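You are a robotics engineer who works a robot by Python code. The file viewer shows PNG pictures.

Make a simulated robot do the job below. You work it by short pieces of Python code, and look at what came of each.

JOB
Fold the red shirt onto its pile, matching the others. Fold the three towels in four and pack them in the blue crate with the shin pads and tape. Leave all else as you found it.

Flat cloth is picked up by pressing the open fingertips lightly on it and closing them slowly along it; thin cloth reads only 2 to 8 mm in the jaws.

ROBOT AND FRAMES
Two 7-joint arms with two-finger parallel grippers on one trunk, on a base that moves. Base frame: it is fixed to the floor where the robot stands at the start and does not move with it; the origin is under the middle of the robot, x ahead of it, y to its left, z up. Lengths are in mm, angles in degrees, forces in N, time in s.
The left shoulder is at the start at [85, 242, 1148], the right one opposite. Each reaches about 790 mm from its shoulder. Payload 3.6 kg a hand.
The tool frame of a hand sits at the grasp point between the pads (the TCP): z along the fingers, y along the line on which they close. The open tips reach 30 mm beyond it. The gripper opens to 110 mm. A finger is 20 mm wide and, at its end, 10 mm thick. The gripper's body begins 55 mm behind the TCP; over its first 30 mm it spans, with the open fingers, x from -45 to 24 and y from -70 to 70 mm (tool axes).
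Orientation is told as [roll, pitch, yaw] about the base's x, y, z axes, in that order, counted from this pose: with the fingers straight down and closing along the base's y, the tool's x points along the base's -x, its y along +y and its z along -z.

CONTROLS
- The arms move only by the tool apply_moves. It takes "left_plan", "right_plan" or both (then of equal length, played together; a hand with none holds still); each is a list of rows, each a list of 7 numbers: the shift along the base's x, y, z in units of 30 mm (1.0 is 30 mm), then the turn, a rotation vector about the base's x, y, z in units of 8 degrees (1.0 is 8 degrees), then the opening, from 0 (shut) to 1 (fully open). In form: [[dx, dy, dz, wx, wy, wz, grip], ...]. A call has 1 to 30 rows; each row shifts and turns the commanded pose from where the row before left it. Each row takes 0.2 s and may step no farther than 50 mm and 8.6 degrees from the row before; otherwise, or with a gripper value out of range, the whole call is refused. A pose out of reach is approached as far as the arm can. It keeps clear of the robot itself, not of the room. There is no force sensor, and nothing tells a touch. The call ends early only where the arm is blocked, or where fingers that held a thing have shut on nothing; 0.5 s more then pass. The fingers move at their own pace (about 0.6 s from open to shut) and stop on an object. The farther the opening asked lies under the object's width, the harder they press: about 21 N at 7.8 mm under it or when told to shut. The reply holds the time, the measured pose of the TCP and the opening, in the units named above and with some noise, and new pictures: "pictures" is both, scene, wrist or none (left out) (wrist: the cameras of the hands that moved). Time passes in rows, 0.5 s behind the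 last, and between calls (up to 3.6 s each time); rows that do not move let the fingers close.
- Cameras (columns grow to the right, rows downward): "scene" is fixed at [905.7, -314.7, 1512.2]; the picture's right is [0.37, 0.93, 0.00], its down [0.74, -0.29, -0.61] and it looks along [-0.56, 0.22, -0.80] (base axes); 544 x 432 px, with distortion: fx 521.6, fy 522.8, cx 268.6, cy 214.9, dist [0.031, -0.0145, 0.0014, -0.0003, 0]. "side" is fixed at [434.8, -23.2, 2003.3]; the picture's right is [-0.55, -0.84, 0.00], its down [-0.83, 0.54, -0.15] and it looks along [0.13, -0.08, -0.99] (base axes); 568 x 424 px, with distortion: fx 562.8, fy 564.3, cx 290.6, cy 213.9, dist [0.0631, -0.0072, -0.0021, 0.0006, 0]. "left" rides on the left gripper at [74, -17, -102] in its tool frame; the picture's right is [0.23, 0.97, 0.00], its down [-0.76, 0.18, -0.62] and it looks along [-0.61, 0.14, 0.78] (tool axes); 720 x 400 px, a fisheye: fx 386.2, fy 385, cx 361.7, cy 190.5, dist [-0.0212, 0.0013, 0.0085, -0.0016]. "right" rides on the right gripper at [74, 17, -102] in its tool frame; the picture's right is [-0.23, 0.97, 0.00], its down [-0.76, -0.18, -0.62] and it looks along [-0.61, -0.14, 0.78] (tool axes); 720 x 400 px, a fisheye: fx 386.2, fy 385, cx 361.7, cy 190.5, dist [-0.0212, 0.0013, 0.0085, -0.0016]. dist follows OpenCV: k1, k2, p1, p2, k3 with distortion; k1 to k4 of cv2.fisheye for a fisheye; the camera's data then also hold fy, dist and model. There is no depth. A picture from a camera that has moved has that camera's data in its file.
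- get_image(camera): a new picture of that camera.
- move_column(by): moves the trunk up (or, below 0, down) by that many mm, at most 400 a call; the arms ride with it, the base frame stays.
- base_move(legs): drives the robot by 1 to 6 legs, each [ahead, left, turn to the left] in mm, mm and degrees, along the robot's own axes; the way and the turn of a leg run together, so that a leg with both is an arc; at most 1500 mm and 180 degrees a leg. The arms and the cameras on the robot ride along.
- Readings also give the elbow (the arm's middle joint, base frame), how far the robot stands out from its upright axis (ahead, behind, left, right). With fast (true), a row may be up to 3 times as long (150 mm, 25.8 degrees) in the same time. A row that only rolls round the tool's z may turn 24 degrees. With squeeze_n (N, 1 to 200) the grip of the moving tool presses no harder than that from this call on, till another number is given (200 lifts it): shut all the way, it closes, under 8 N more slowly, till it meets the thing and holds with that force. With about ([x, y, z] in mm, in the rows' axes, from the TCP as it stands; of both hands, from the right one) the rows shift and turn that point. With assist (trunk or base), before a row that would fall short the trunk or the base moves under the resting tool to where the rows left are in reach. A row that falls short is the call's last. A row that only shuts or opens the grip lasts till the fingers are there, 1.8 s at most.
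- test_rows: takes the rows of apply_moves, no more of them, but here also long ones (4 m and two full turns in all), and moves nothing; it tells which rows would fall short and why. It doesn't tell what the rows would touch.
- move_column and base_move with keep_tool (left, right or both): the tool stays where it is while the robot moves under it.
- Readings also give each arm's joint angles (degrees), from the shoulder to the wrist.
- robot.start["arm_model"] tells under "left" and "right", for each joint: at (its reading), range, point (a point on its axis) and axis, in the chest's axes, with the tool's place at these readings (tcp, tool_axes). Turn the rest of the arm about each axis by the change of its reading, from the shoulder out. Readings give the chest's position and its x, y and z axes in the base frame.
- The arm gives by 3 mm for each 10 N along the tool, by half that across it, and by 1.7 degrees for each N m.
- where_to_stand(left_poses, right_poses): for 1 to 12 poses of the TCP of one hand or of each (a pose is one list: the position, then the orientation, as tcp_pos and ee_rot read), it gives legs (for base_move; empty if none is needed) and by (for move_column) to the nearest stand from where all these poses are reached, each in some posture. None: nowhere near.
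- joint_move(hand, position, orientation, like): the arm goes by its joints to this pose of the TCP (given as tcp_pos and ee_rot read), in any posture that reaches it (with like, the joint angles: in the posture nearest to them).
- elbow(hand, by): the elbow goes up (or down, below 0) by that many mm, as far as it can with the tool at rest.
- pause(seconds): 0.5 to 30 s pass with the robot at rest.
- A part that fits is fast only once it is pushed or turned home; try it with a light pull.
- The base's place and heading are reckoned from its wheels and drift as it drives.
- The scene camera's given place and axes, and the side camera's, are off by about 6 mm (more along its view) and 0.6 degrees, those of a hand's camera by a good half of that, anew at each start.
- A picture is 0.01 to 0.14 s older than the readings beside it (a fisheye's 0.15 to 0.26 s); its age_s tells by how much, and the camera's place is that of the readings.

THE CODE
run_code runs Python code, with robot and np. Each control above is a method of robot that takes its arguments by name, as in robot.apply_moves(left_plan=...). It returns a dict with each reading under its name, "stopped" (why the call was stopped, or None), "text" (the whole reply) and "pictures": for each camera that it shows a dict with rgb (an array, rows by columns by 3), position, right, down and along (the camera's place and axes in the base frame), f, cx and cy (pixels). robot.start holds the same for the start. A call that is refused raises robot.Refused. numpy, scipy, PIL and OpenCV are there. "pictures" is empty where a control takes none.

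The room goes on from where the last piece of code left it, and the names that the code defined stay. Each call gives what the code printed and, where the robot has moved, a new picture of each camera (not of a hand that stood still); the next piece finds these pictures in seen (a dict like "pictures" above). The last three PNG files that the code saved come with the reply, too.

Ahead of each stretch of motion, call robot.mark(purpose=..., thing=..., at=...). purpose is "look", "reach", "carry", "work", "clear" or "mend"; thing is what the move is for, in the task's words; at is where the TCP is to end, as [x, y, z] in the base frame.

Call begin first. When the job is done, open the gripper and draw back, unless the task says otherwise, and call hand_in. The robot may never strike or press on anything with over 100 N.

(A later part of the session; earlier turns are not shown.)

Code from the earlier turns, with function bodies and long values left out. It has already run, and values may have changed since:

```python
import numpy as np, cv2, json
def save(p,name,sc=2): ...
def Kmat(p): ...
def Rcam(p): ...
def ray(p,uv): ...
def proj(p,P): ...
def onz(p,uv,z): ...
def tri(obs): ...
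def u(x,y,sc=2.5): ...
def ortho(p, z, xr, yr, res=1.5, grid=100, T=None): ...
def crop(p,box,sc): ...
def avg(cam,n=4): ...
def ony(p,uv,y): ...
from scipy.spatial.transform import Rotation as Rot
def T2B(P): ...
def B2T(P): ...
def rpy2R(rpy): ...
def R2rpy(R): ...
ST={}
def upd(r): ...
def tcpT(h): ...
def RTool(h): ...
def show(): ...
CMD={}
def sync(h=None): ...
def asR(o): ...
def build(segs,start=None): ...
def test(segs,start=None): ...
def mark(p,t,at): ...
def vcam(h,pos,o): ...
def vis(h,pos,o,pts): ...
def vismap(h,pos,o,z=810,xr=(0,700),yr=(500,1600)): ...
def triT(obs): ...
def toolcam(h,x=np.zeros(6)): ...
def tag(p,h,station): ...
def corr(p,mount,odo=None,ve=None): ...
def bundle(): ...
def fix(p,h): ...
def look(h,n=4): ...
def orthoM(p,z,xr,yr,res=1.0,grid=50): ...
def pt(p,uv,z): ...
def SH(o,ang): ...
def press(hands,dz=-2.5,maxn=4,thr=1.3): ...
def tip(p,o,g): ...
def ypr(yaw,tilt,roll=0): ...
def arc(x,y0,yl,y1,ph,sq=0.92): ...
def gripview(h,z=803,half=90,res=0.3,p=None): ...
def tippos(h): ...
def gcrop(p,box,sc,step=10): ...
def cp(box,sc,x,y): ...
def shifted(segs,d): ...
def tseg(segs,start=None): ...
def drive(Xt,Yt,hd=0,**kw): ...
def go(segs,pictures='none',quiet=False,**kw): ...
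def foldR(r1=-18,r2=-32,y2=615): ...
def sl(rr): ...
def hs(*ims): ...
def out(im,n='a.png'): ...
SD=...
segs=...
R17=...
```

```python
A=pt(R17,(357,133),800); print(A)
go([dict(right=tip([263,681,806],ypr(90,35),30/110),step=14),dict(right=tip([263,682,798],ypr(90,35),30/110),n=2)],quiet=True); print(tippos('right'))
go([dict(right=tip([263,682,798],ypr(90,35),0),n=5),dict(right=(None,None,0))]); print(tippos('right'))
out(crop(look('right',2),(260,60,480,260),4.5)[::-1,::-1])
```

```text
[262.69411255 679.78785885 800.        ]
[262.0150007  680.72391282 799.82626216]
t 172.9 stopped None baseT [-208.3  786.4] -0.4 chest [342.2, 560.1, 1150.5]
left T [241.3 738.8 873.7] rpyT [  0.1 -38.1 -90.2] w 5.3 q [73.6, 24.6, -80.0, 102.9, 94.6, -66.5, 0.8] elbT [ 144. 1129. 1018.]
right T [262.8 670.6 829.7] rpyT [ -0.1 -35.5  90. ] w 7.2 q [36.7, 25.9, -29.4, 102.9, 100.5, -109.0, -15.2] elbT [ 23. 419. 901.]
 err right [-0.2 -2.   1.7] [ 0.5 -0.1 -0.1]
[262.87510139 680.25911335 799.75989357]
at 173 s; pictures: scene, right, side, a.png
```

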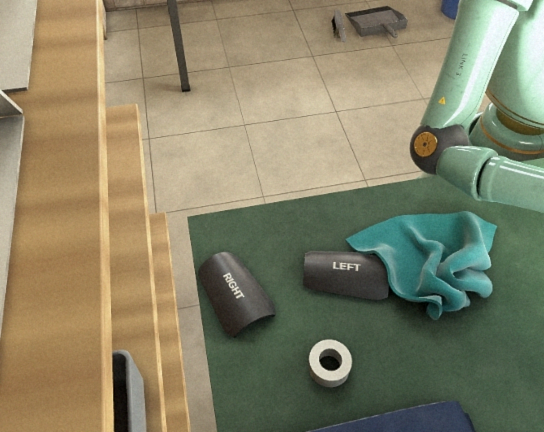

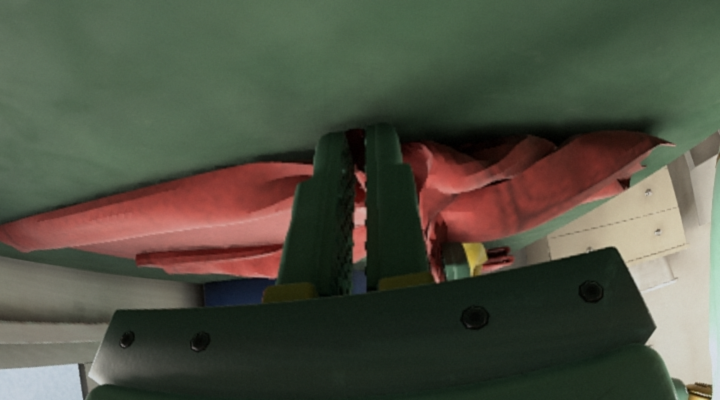

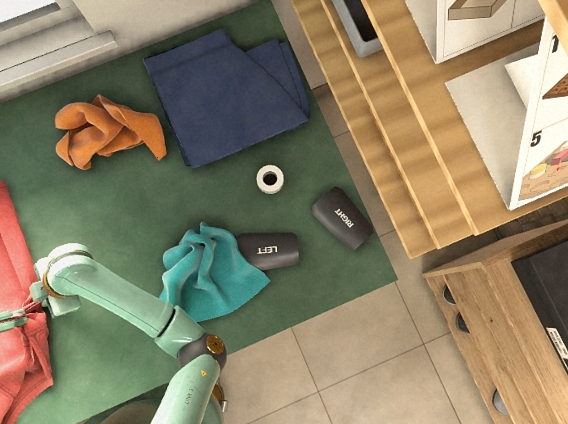

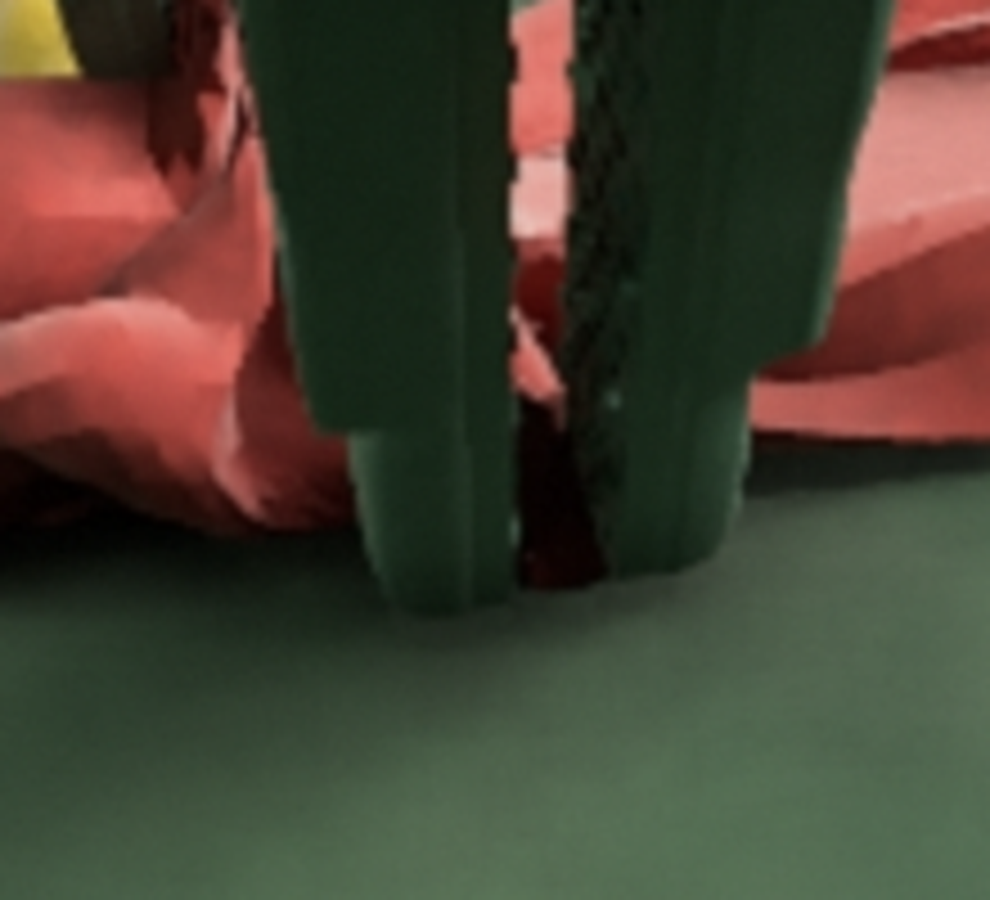

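```python
pl=np.array([248.,716,858]); zr=802
segs=[dict(left=tip(pl,ypr(-90,38),0),right=tip([263,681,zr],ypr(90,35),0),n=2)]
tseg(segs+[dict(left=tip(pl+[4,0,50],ypr(-90,38),0),right=tip([263,681,845],ypr(90,35),0))])
go(segs,quiet=True)
for i in range(12):
    el=tcpT('left')-CMD['left'][0]; er=tcpT('right')-CMD['right'][0]
    print(pl,zr,'L',el.round(1),ST['left_gripper_width'],'R',er.round(1),ST['right_gripper_width'],ST['chest position'])
    if i>3 and er[2]>-1.5 and el[2]>-1.8: print('free?'); break
    if min(ST['left_gripper_width'],ST['right_gripper_width'])<1.8 or el[2]+er[2]<-21: break
    pl=pl+[0.4,0,5]; zr+=4
    go([dict(left=tip(pl,ypr(-90,38),0),right=tip([263,681,zr],ypr(90,35),0))],quiet=True)
```

```text
2 rows: every row is in reach
[248. 716. 858.] 802 L [-1.2 -2.1 -1.7] 5.3 R [-1.1 -1.9 -0.3] 2.6 [342.4, 559.9, 1150.4]
[248.4 716.  863. ] 806 L [ 0.  -2.3 -2.7] 5.3 R [-0.6 -2.5 -2.2] 2.6 [343.0, 559.3, 1150.4]
[248.8 716.  868. ] 810 L [ 0.  -2.9 -3.2] 5.3 R [-1.1 -3.5 -3.9] 2.6 [343.4, 559.1, 1150.4]
[249.2 716.  873. ] 814 L [ 0.3 -3.6 -4.3] 5.3 R [-0.6 -4.1 -5.6] 2.6 [343.9, 558.8, 1150.3]
[249.6 716.  878. ] 818 L [ 0.8 -3.7 -5. ] 5.0 R [-0.6 -4.6 -8.2] 2.6 [344.2, 558.6, 1150.3]
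[250. 716. 883.] 822 L [ 0.8 -3.6 -5.2] 5.0 R [ -0.4  -5.  -10.8] 2.6 [344.5, 558.3, 1150.2]
[250.4 716.  888. ] 826 L [ 1.1 -4.2 -5.8] 5.0 R [ -0.4  -5.5 -13.2] 2.6 [345.0, 558.2, 1150.1]
[250.8 716.  893. ] 830 L [ 0.8 -3.8 -7. ] 5.0 R [ -0.4  -4.9 -11.4] 1.9 [344.7, 558.2, 1150.7]
[251.2 716.  898. ] 834 L [ 1.  -3.8 -7.5] 4.8 R [ -0.3  -4.3 -11.4] 1.7 [344.6, 558.4, 1150.7]
at 179 s; pictures: scene, right, left, side
```

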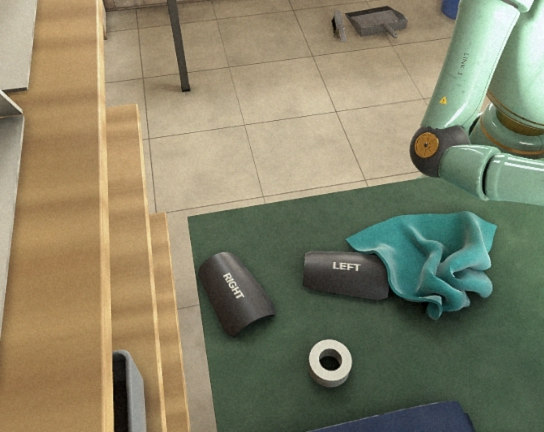

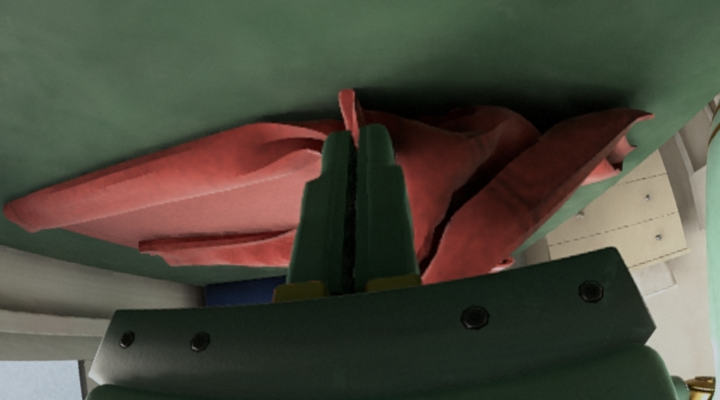

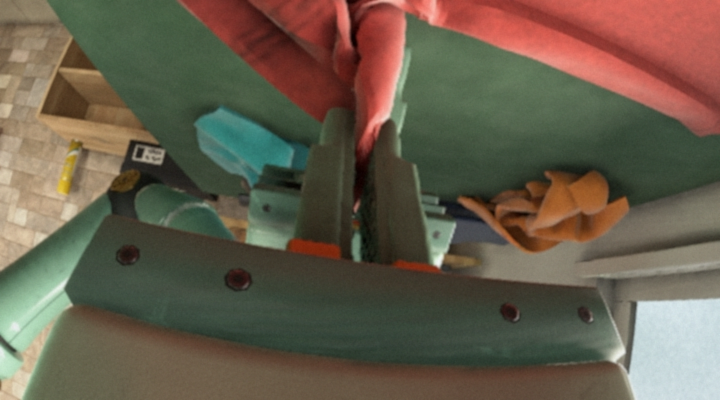

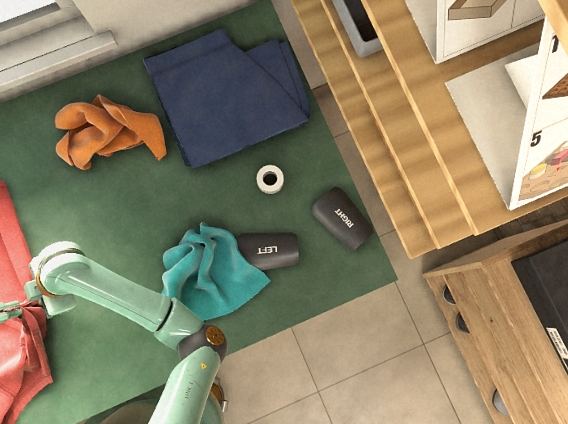

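```python
Rt=fix(seen['right'],'right')
go([dict(left=tip([247,716,862],ypr(-90,38),0),right=tip([263,681,812],ypr(90,35),0),step=12)])
R18=look('right',4)
print(proj(Rt,T2B([262,680,800])),pt(Rt,(347,89),800),B2T(Rt['position']))
out(hs(gcrop(Rt,(310,70,400,170),8,10)[::-1,::-1],gcrop(R18,(310,70,400,170),8,10)[::-1,::-1]))
```

```text
t 180.2 stopped None baseT [-208.3  786.4] -0.4 chest [342.2, 560.9, 1151.1]
left T [246.6 726.1 890.6] rpyT [  0.  -37.8 -90.1] w 4.8 q [76.0, 22.1, -79.8, 101.2, 96.4, -68.2, 2.7] elbT [ 153. 1117. 1029.]
right T [261.4 670.5 840.7] rpyT [  0.3 -34.8  89.8] w 1.7 q [38.1, 26.7, -30.1, 104.1, 102.2, -110.5, -12.4] elbT [ 28. 416. 907.]
 err left [-0.4 -0.9 -0.9] [ 0.2 -0.  -0.1]
 err right [-1.6 -1.  -1.3] [-0.2  0.2 -0. ]
[[349.28128203  86.10987469]] [263.34169107 681.69072529 800.        ] [243.52420606 551.37590552 889.95357364]
at 180 s; pictures: scene, right, left, side, a.png
```

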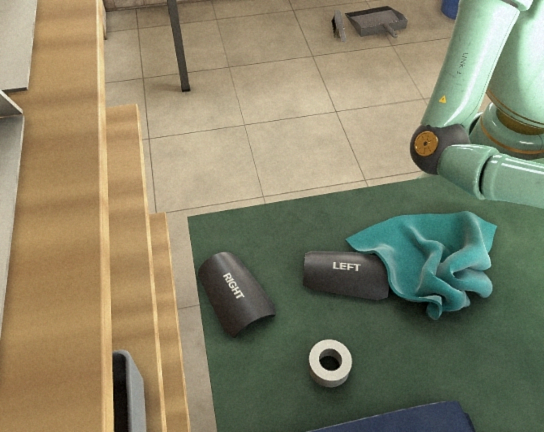

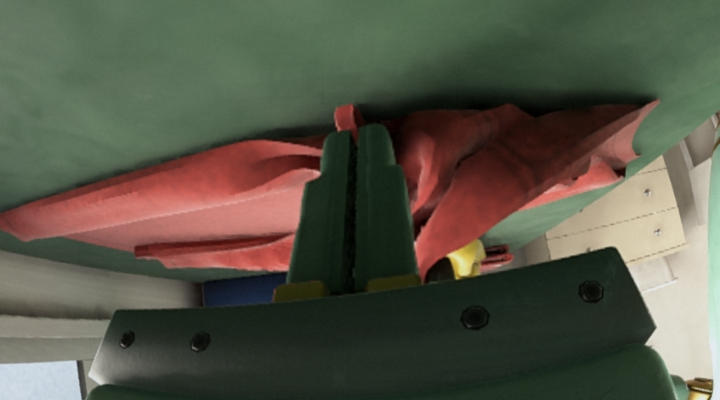

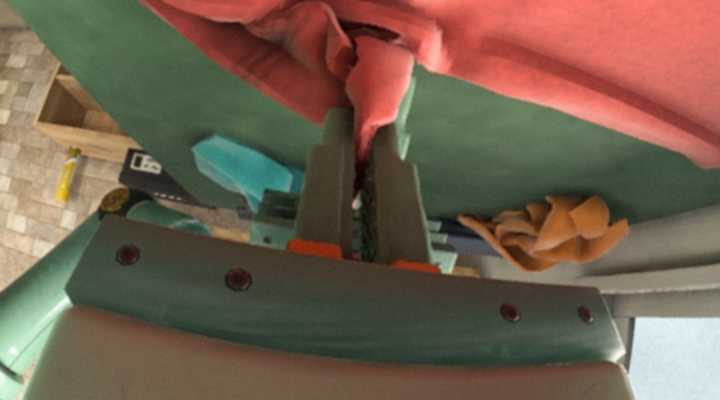

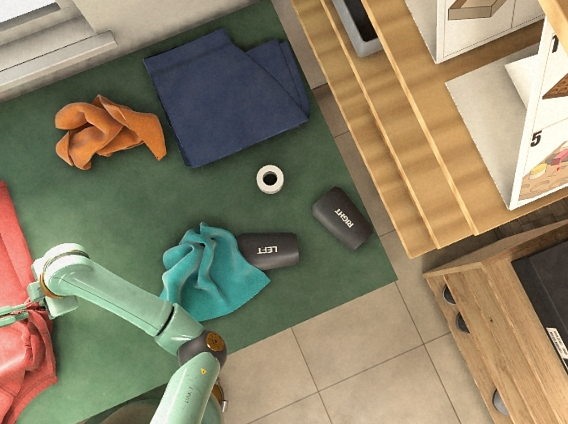

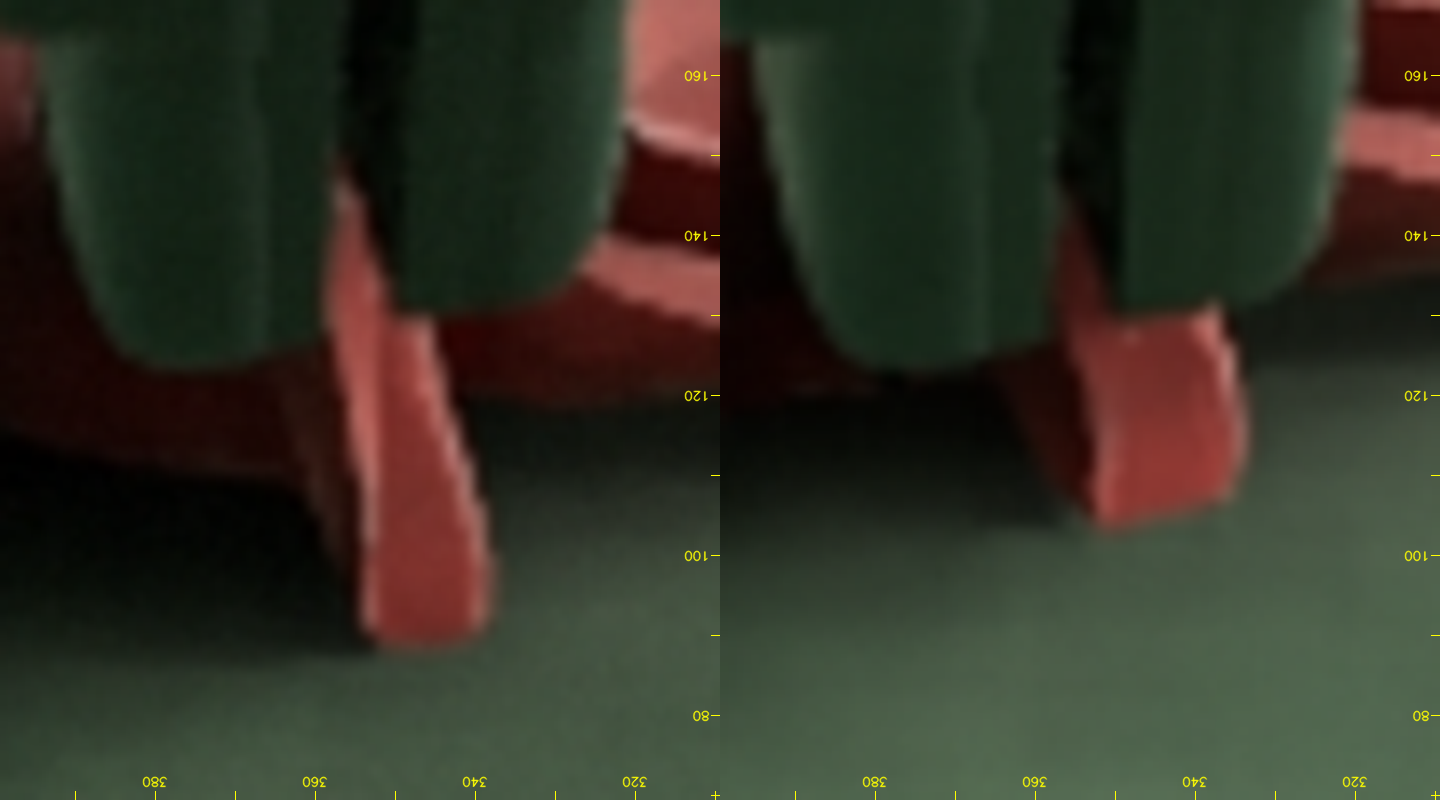

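```python
segs=[dict(right=tip([250,680,812],ypr(90,35),40/110),n=2),
      dict(left=tip([228,722,850],ypr(-90,38),0),right=tip([218,676,812],ypr(90,35),1),n=3),
      dict(right=tip([218,681,798.5],ypr(90,35),1),n=2)]
if 'every row' in test(segs+[dict(right=tip([170,681,798.5],ypr(90,35),1),left=tip([190,722,850],ypr(-90,38),0))]):
    go(segs); print(tippos('right'))
    R18=look('right',2); print(proj(R18,T2B([262,680,800]))); out(gcrop(R18,(150,80,560,260),3.5,20)[::-1,::-1])
```

```text
9 rows: every row is in reach
t 181.9 stopped None baseT [-208.3  786.3] -0.5 chest [341.1, 560.6, 1151.4]
left T [227.4 732.1 879.7] rpyT [  0.1 -37.8 -90.2] w 4.8 q [74.1, 24.0, -80.8, 105.3, 92.8, -67.1, 4.9] elbT [ 146. 1126. 1020.]
right T [215.9 669.6 829.6] rpyT [ -0.3 -35.2  90.3] w 109.9 q [29.9, 29.3, -28.8, 113.5, 99.2, -108.3, -11.4] elbT [ -9. 402. 894.]
 err left [-0.6 -0.9  0.2] [ 0.2 -0.1 -0.1]
 err right [-2.1 -2.   1.1] [ 0.2 -0.2  0.1]
[216.00015097 679.11946233 799.60988208]
[[241.48857355 153.90761396]]
at 182 s; pictures: scene, right, left, side, a.png
```

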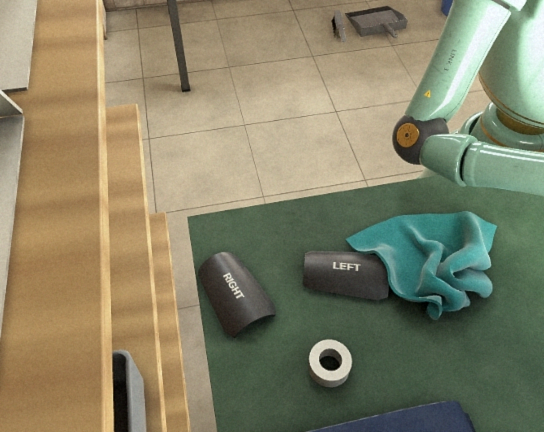

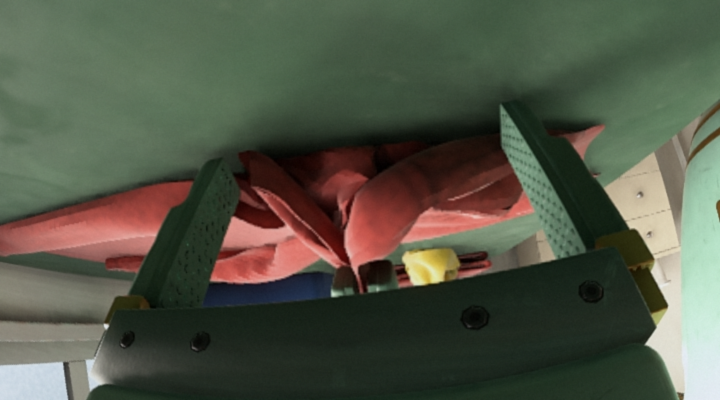

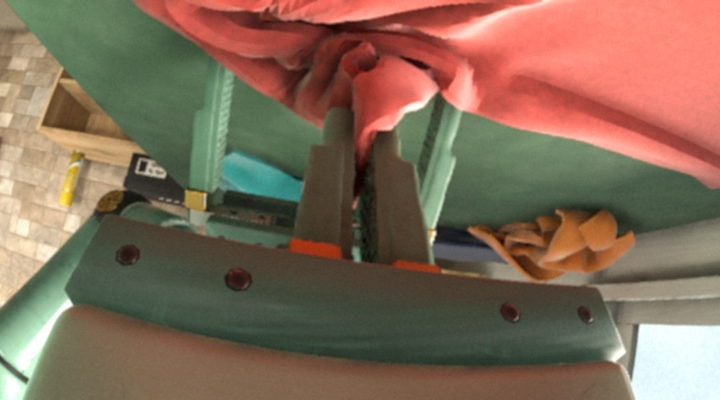

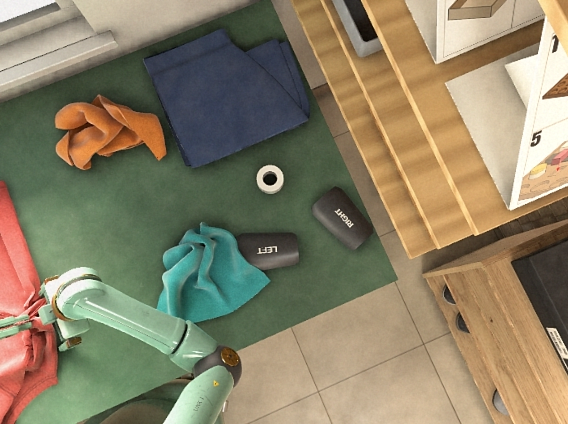

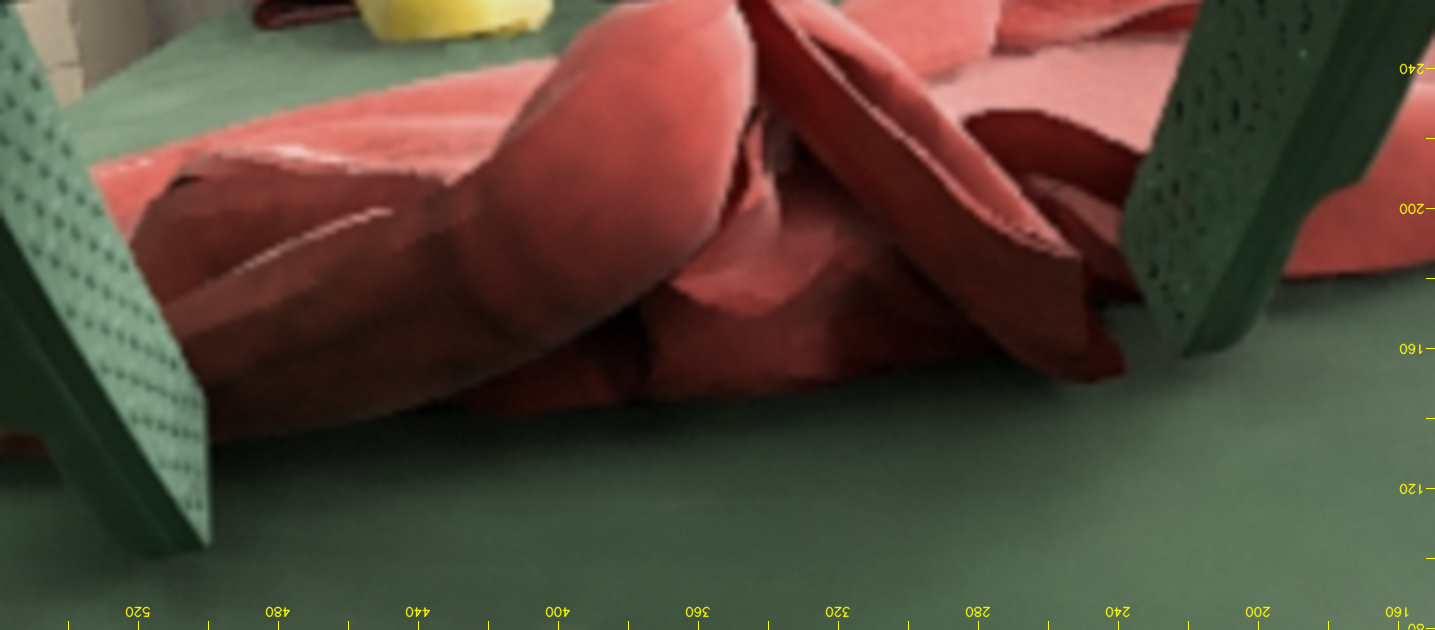

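```python
x=216
for i in range(8):
    x-=4
    go([dict(right=tip([x,682,797.5],ypr(90,35),1))],quiet=True)
    er=tcpT('right')-CMD['right'][0]; print(x,tippos('right').round(1),er.round(1),Rot.from_matrix(RTool('right')@CMD['right'][1].T).as_rotvec(degrees=True).round(1),ST['right_gripper_width'],ST['chest position'])
    if er[0]>14: break
R18=look('right',2); print(proj(R18,T2B([262,680,800]))); out(gcrop(R18,(130,80,400,260),5,20)[::-1,::-1])
```

```text
212 [212.  679.5 799.9] [-0.1 -2.6  2.4] [ 0.1 -0.2  0. ] 109.9 [341.5, 560.3, 1151.3]
208 [207.9 679.3 799.7] [-0.3 -2.8  2.2] [ 0.2 -0.2  0. ] 109.9 [341.4, 560.4, 1151.3]
204 [203.8 679.4 799.9] [-0.3 -2.7  2.4] [ 0.1 -0.2  0. ] 109.9 [341.4, 560.3, 1151.3]
200 [199.5 679.4 800. ] [-0.6 -2.6  2.5] [ 0.1 -0.2  0. ] 109.9 [341.4, 560.3, 1151.2]
196 [195.8 679.8 800. ] [-0.3 -2.3  2.5] [ 0.1 -0.2  0. ] 109.9 [341.6, 560.3, 1151.2]
192 [191.7 679.8 799.8] [-0.4 -2.3  2.3] [ 0.2 -0.2  0.1] 109.9 [341.8, 560.4, 1151.5]
188 [188.3 679.7 799.6] [ 0.2 -2.4  2.1] [ 0.2 -0.2  0.1] 109.9 [341.8, 560.4, 1151.4]
184 [183.8 679.7 799.6] [-0.3 -2.4  2.1] [ 0.2 -0.2  0. ] 109.9 [341.6, 560.4, 1151.5]
[[177.04426166 168.58168302]]
at 187 s; pictures: scene, right, side, a.png
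```

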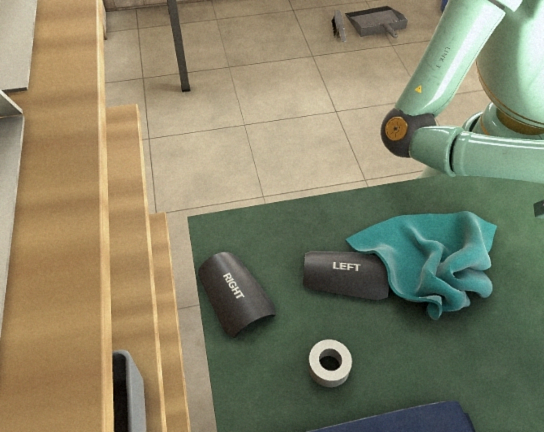

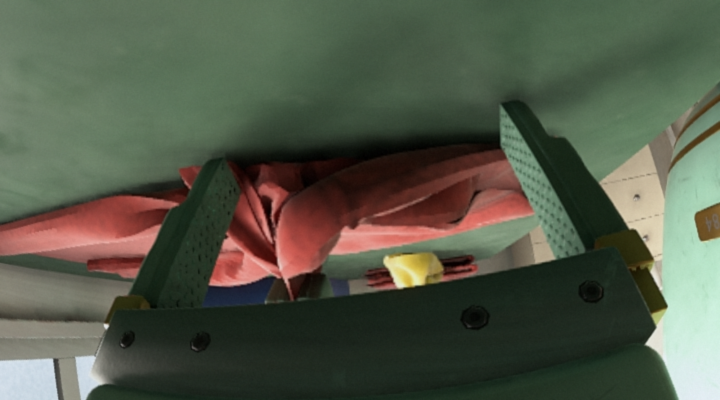

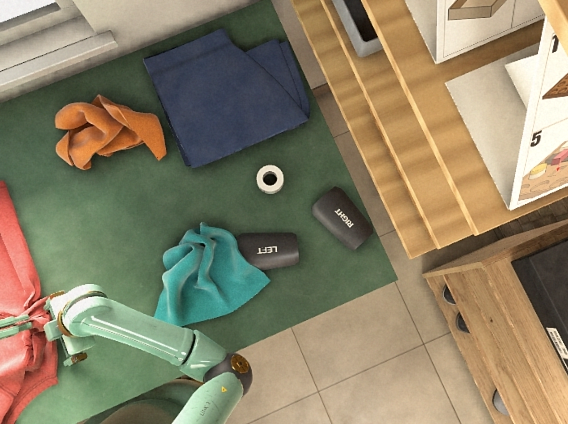

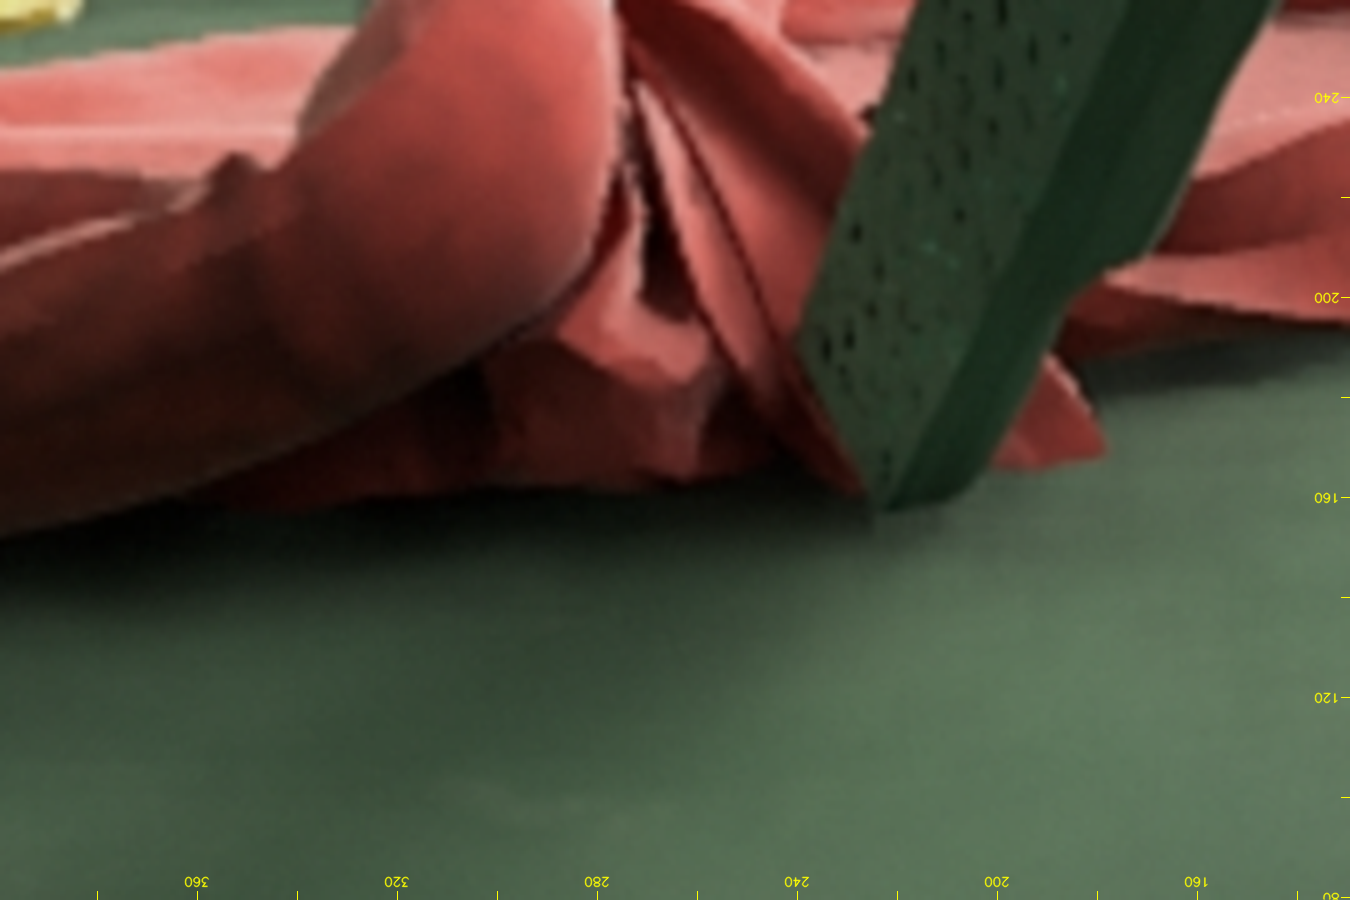

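```python
segs=[dict(right=tip([190,672,815],ypr(90,35),1),n=2),dict(right=tip([262,668,815],ypr(90,35),30/110),left=tip([258,738,835],ypr(-90,40),0),step=25),
      dict(right=tip([262,686,801],ypr(90,35),30/110),n=2),dict(right=tip([262,686,801],ypr(90,35),0),n=4),dict(right=(None,None,0))]
if 'every row' in test(segs+[dict(right=tip([262,720,803],ypr(90,35),0),left=tip([260,790,820],ypr(-90,40),0))]):
    go(segs)
    pl=np.array([260.,744,826]); yr=686
    for i in range(12):
        yr+=4; pl=pl+[0,6,0]
        go([dict(left=tip(pl,ypr(-90,40),0),right=tip([262,yr,803],ypr(90,35),0))],quiet=True)
        el=tcpT('left')-CMD['left'][0]; er=tcpT('right')-CMD['right'][0]
        print(pl,yr,'L',el.round(1),ST['left_gripper_width'],'R',er.round(1),ST['right_gripper_width'],ST['chest position'])
        if min(ST['left_gripper_width'],ST['right_gripper_width'])<1.6 or el[1]+er[1]<-30: break
    R18=look('right',2); print(proj(R18,T2B([262,680,800]))); out(gcrop(R18,(260,20,460,200),5,20)[::-1,::-1])
```

```text
14 rows: every row is in reach
t 190.4 stopped None baseT [-208.2  786.4] -0.4 chest [342.7, 560.6, 1150.6]
left T [257.7 749.3 863.5] rpyT [  0.1 -39.9 -90.1] w 4.8 q [71.7, 25.7, -78.6, 99.5, 96.5, -64.4, -6.0] elbT [ 138. 1136. 1011.]
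right T [262.5 675.8 830.9] rpyT [ -0.2 -35.2  90. ] w 4.1 q [36.8, 25.2, -29.6, 103.2, 99.9, -109.5, -14.3] elbT [ 25. 423. 900.]
 err left [-0.3 -0.7 -0.6] [ 0.1 -0.1 -0. ]
 err right [ 0.5 -0.8 -0.1] [ 0.2 -0.2 -0.1]
[260. 750. 826.] 690 L [ 0.3 -1.6  0.1] 4.8 R [ 0.1 -2.6 -1.6] 3.8 [342.7, 560.3, 1150.5]
[260. 756. 826.] 694 L [-0.5 -3.1 -0.1] 4.8 R [ 0.2 -3.8 -1.9] 3.6 [342.5, 559.3, 1150.6]
[260. 762. 826.] 698 L [-1.3 -4.4 -0.5] 4.8 R [ 0.3 -5.1 -2.3] 3.6 [342.4, 558.8, 1150.5]
[260. 768. 826.] 702 L [-1.1 -5.9  0. ] 4.8 R [ 0.5 -7.3 -2.5] 3.6 [342.4, 558.2, 1150.2]
[260. 774. 826.] 706 L [-0.8 -8.  -0.6] 5.0 R [ 0.8 -9.4 -2.4] 3.6 [342.5, 557.4, 1150.5]
[260. 780. 826.] 710 L [-1.7 -9.3  0. ] 5.0 R [  1.5 -10.8  -1.7] 3.6 [342.2, 557.2, 1150.6]
[260. 786. 826.] 714 L [ -1.5 -11.3  -0.2] 5.0 R [  1.6 -12.2  -2.3] 3.6 [342.0, 556.3, 1150.3]
[260. 792. 826.] 718 L [ -2.3 -13.1  -0.4] 5.0 R [  1.6 -13.8  -2.4] 3.6 [341.9, 555.6, 1150.3]
[260. 798. 826.] 722 L [ -2.4 -14.8  -1.2] 5.0 R [  1.4 -15.   -2.5] 3.6 [341.9, 555.1, 1150.3]
[260. 804. 826.] 726 L [ -2.3 -14.2  -1.4] 5.0 R [  1.  -15.6  -2.5] 3.6 [341.8, 555.1, 1150.3]
[260. 810. 826.] 730 L [ -2.4 -15.8  -1.7] 5.0 R [  1.5 -16.5  -2.1] 3.6 [341.8, 554.8, 1150.4]
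[[333.43161398  79.32072713]]
at 197 s; pictures: scene, right, left, side, a.png
```

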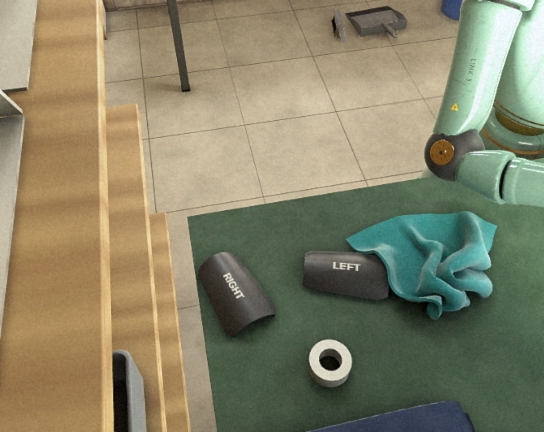

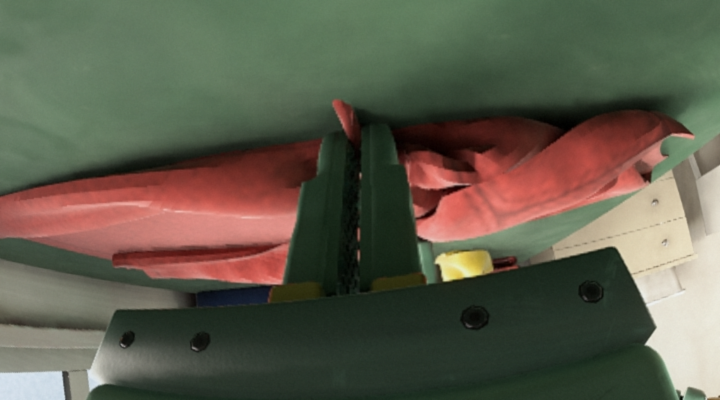

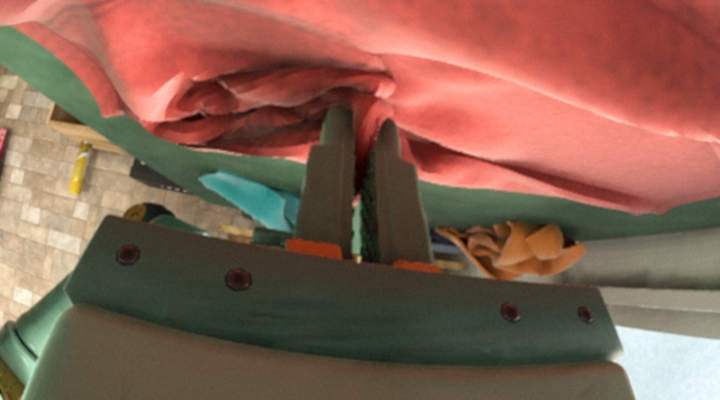

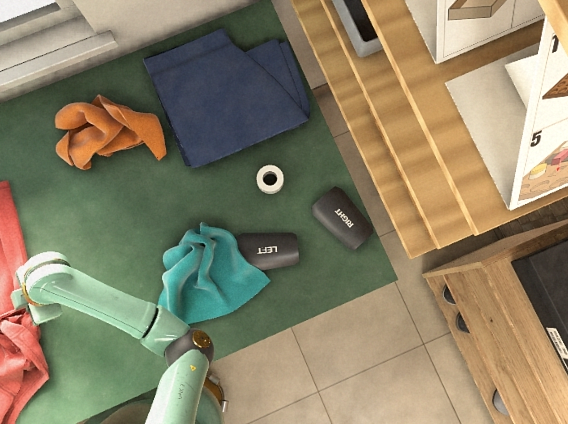

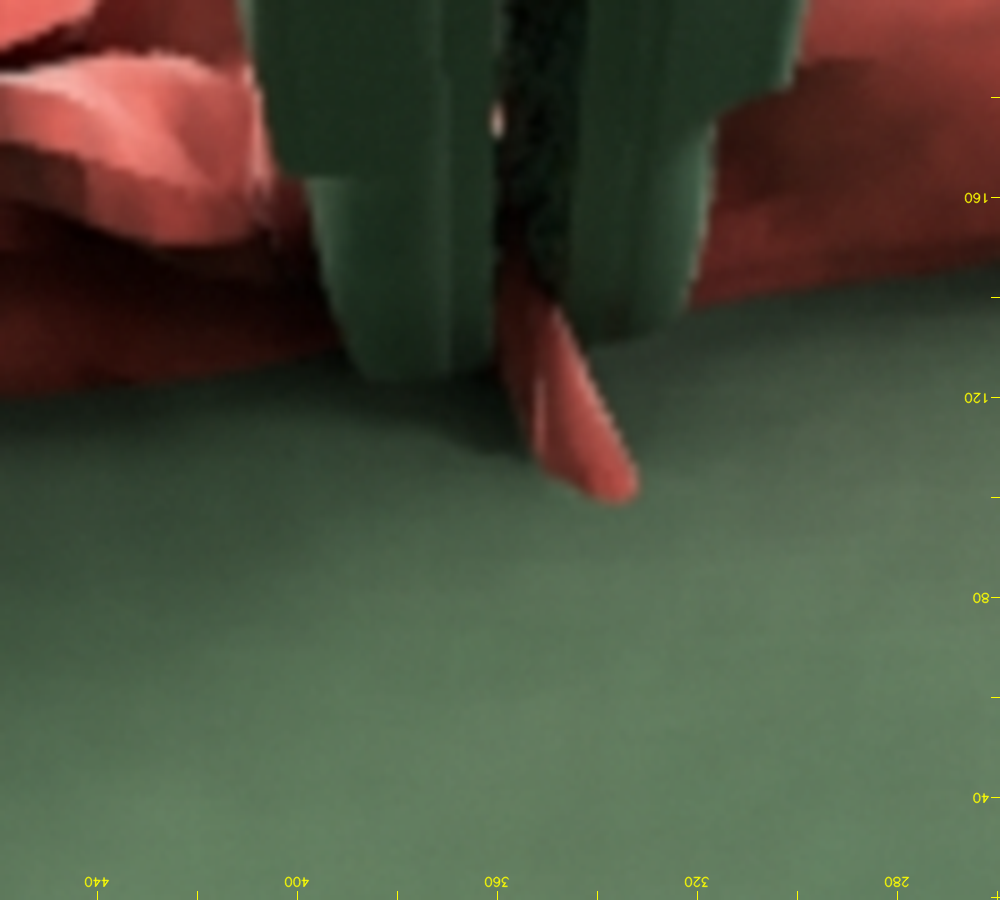

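```python
def foot(p,box=(280,0,420,135)):
    im=p['rgb'][box[1]:box[3],box[0]:box[2]].astype(int); m=(im[...,0]>im[...,1]*1.35+8)
    ys,xs=np.nonzero(m)
    if len(ys)==0: return None
    k=ys<=ys.min()+1; uv=(xs[k].mean()+box[0],ys.min()+box[1]-.5); return np.round(uv,1),pt(p,uv,800).round(1)
print(foot(R18))
for i in range(4):
    yr+=5; pl=pl+[0,5,0]
    go([dict(left=tip(pl,ypr(-90,40),0),right=tip([262,yr,803],ypr(90,35),0))],quiet=True)
    el=tcpT('left')-CMD['left'][0]; er=tcpT('right')-CMD['right'][0]
    print(pl,yr,'L',el.round(1),ST['left_gripper_width'],'R',er.round(1),ST['right_gripper_width'],foot(look('right',1)),ST['robot x, y, heading'])
    if min(ST['left_gripper_width'],ST['right_gripper_width'])<1.9 or el[1]+er[1]<-38: break
```

```text
(array([337.1,  99.5]), array([263.8, 691.3, 800. ]))
[260. 815. 826.] 735 L [ -2.4 -16.1  -0.8] 5.0 R [  1.4 -16.4  -1.4] 3.6 (array([335.6,  94.5]), array([263.8, 695. , 800. ])) [278.0, 572.4, -10.4]
[260. 820. 826.] 740 L [ -2.6 -16.9  -1.2] 5.0 R [  1.4 -17.5  -1.3] 3.6 (array([338.8,  98.5]), array([263.7, 701.5, 800. ])) [278.0, 572.3, -10.4]
[260. 825. 826.] 745 L [ -2.2 -17.   -1.7] 5.0 R [  1.3 -17.6  -1.3] 3.6 (array([338. ,  95.5]), array([263.4, 704.8, 800. ])) [278.0, 572.3, -10.4]
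[260. 830. 826.] 750 L [ -2.4 -16.9  -1.1] 5.0 R [  1.6 -17.6  -1.1] 3.6 (array([337.5,  92.5]), array([263.3, 707.9, 800. ])) [278.0, 572.4, -10.4]
at 201 s; pictures: scene, right, left, side
```

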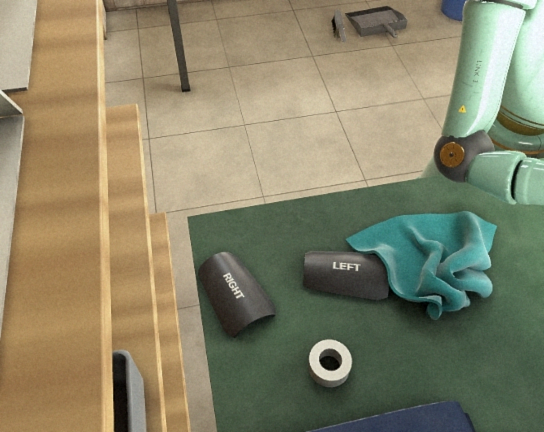

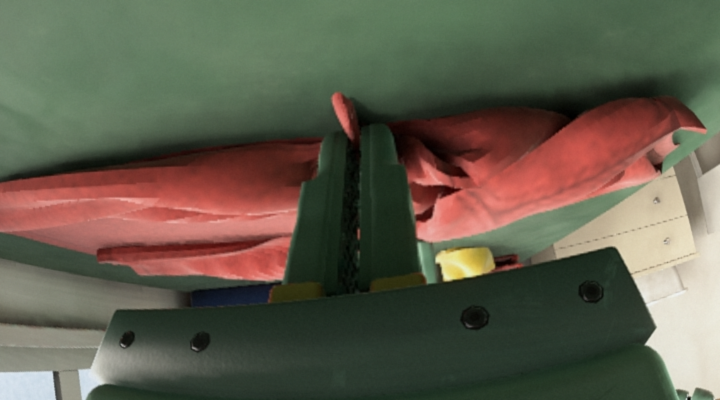

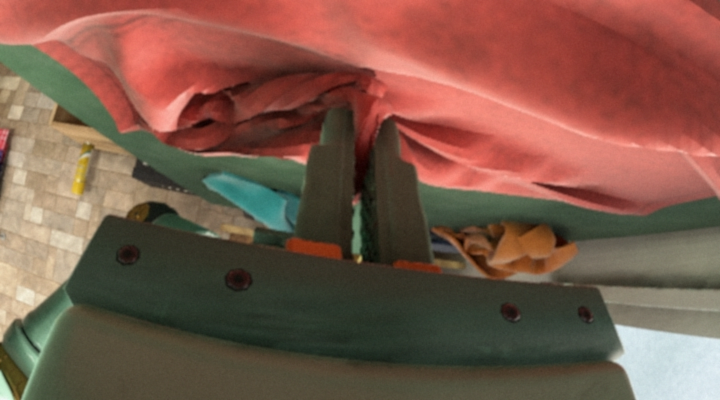

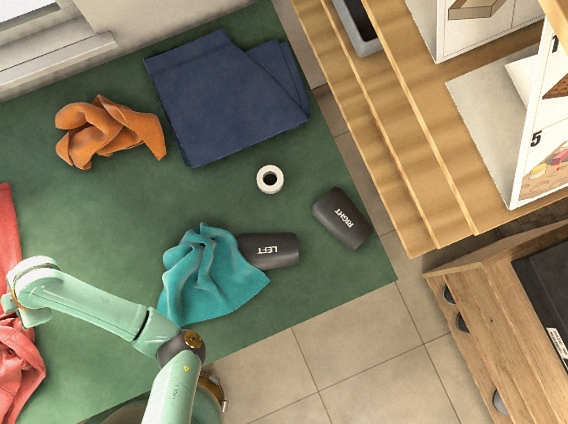

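```python
Lq=look('left',2); Rq=look('right',2)
# table's front edge and orange towel as seen now
print('edge by left cam',[pt(Lq,uv,800).round(1) for uv in [(2,47),(95,218)]])
print('edge by R17/earlier', pt(R18,(719,135),800))
def pair(F,ang,dr,dl,zr=808,zl=826,tr=35,tl_=40):
    d=np.array([-np.sin(np.radians(ang)),np.cos(np.radians(ang)),0]); F=np.array([F[0],F[1],0.])
    return dict(right=tip(F+d*dr+[0,0,zr],ypr(90+ang,tr),0),left=tip(F+d*dl+[0,0,zl],ypr(-90+ang,tl_),0))
F=(263.3,707.9)
for ang in (45,60,75,90):
    print(ang); tseg([pair(F,a,15,85,812,832) for a in np.linspace(0,ang,6)])
```

```text
edge by left cam [array([ 32.5, 780. , 800. ]), array([2184.9, 4281.7,  800. ])]
edge by R17/earlier [ 14.66883363 799.0754815  800.        ]
45
6 rows: every row is in reach
60
6 rows: every row is in reach
75
6 rows: every row is in reach
90
6 rows: every row is in reach
at 201 s; pictures: scene, side
```

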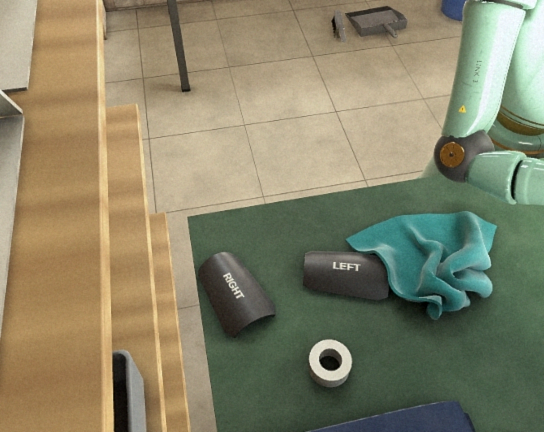

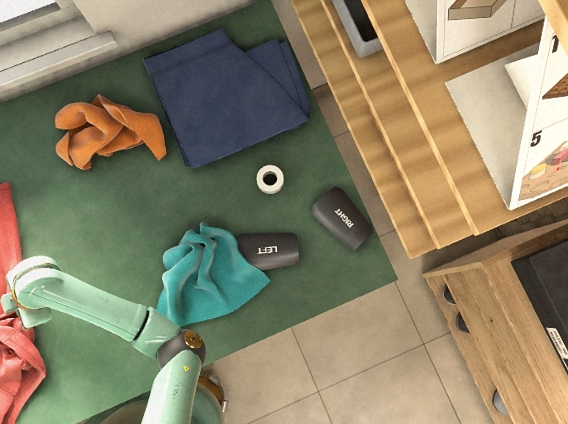

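```python
show(); SD=look('side',3)
print('then',proj(SD,T2B([20,401,909])),(227,345)); print('t190',proj(SD,T2B([25,423,900]))); print('now',proj(SD,np.array(ST['right_elbow'])))
c=proj(SD,np.array(ST['right_elbow']))[0].astype(int)
out(gcrop(SD,(c[0]-60,c[1]-50,c[0]+80,min(424,c[1]+80)),6,10))
```

```text
t 200.6 stopped None baseT [-208.3  786.3] -0.5 chest [341.4, 554.6, 1150.9]
left T [257.6 825.1 854. ] rpyT [  0.  -41.6 -90.4] w 5.0 q [67.2, 38.8, -75.0, 104.1, 103.6, -62.5, -19.0] elbT [ 101. 1199. 1011.]
right T [263.6 723.  831.9] rpyT [  0.  -33.2  89.7] w 3.6 q [40.4, 18.7, -35.4, 101.4, 94.2, -110.4, -8.0] elbT [ 44. 458. 899.]
then [[209.93675892 355.08615607]] (227, 345)
t190 [[198.85036328 356.96722499]]
now [[177.94171057 355.19625991]]
at 201 s; pictures: a.png
```

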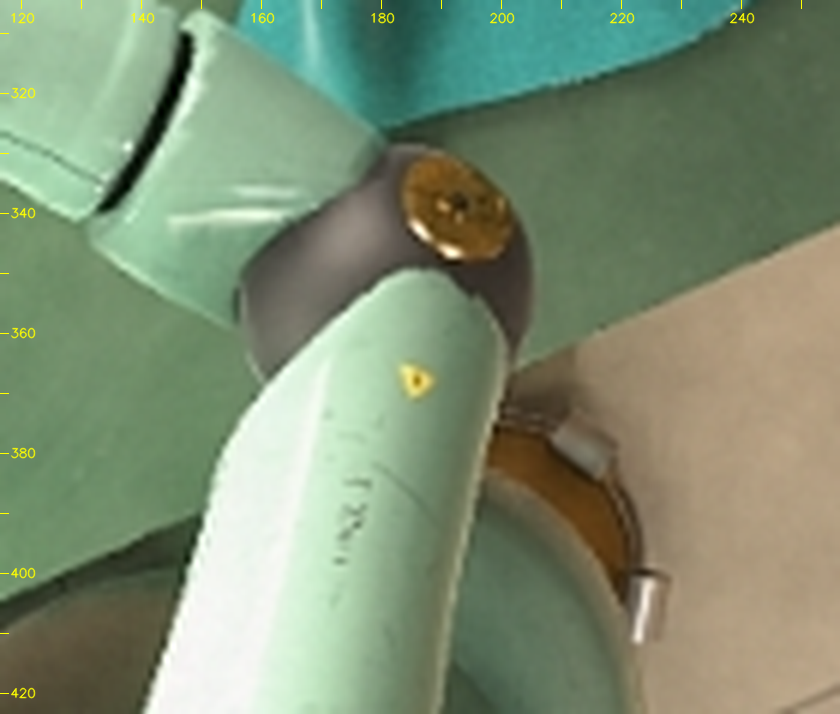

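```python
show()
pr=look('right',2); pl=look('left',2); ps=look('side',2)
out(pr['rgb'],'r.png'); out(pl['rgb'],'l.png'); out(ps['rgb'],'s.png')
```

```text
t 200.6 stopped None baseT [-208.3  786.3] -0.5 chest [341.4, 554.6, 1150.9]
left T [257.6 825.1 854. ] rpyT [  0.  -41.6 -90.4] w 5.0 q [67.2, 38.8, -75.0, 104.1, 103.6, -62.5, -19.0] elbT [ 101. 1199. 1011.]
right T [263.6 723.  831.9] rpyT [  0.  -33.2  89.7] w 3.6 q [40.4, 18.7, -35.4, 101.4, 94.2, -110.4, -8.0] elbT [ 44. 458. 899.]
at 201 s; pictures: r.png, l.png, s.png
```

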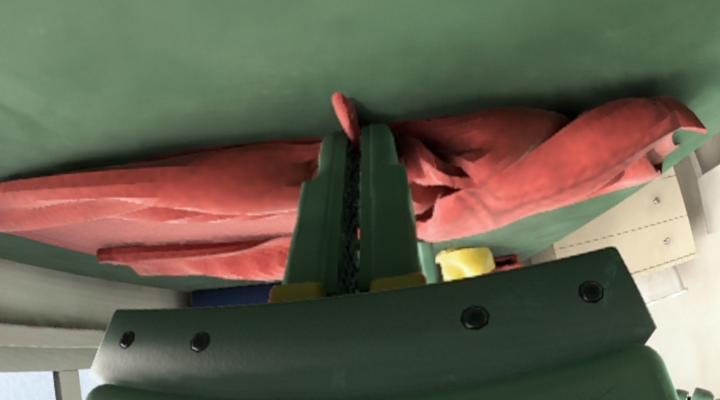

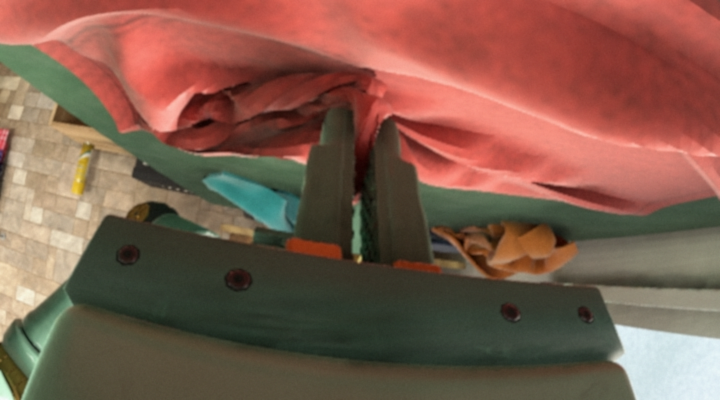

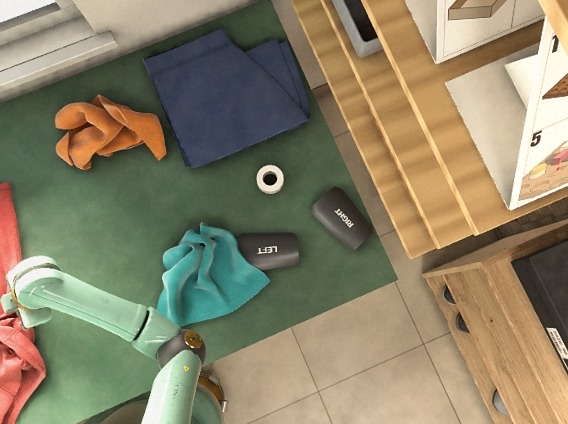

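```python
print(foot(pr))
F=np.array([263,708])
segs=[dict(pair(F,0,19,94,808,829),step=10)]+[dict(pair(F,a,18,90,811,832),step=22) for a in (15,30,45,60,75,90)]
test(segs)
end=[dict(pair(F-[d,0],90,42,122,803,826)) for d in (0,30,60,90,120)]
tseg(segs+end)
```

```text
(array([337.5,  92.5]), array([263.3, 707.9, 800. ]))
15 rows: every row is in reach
12 rows: left hand would fall short: row 8, 9, 10, 11, 12 (row 8: the arm would meet the robot's body; short by 33.0 mm and 0.0 degrees; the last pose is in reach with the trunk moved by 200.0 mm; with assist the robot looks for a place from which the rows are in reach)
at 201 s; pictures: scene, side
```

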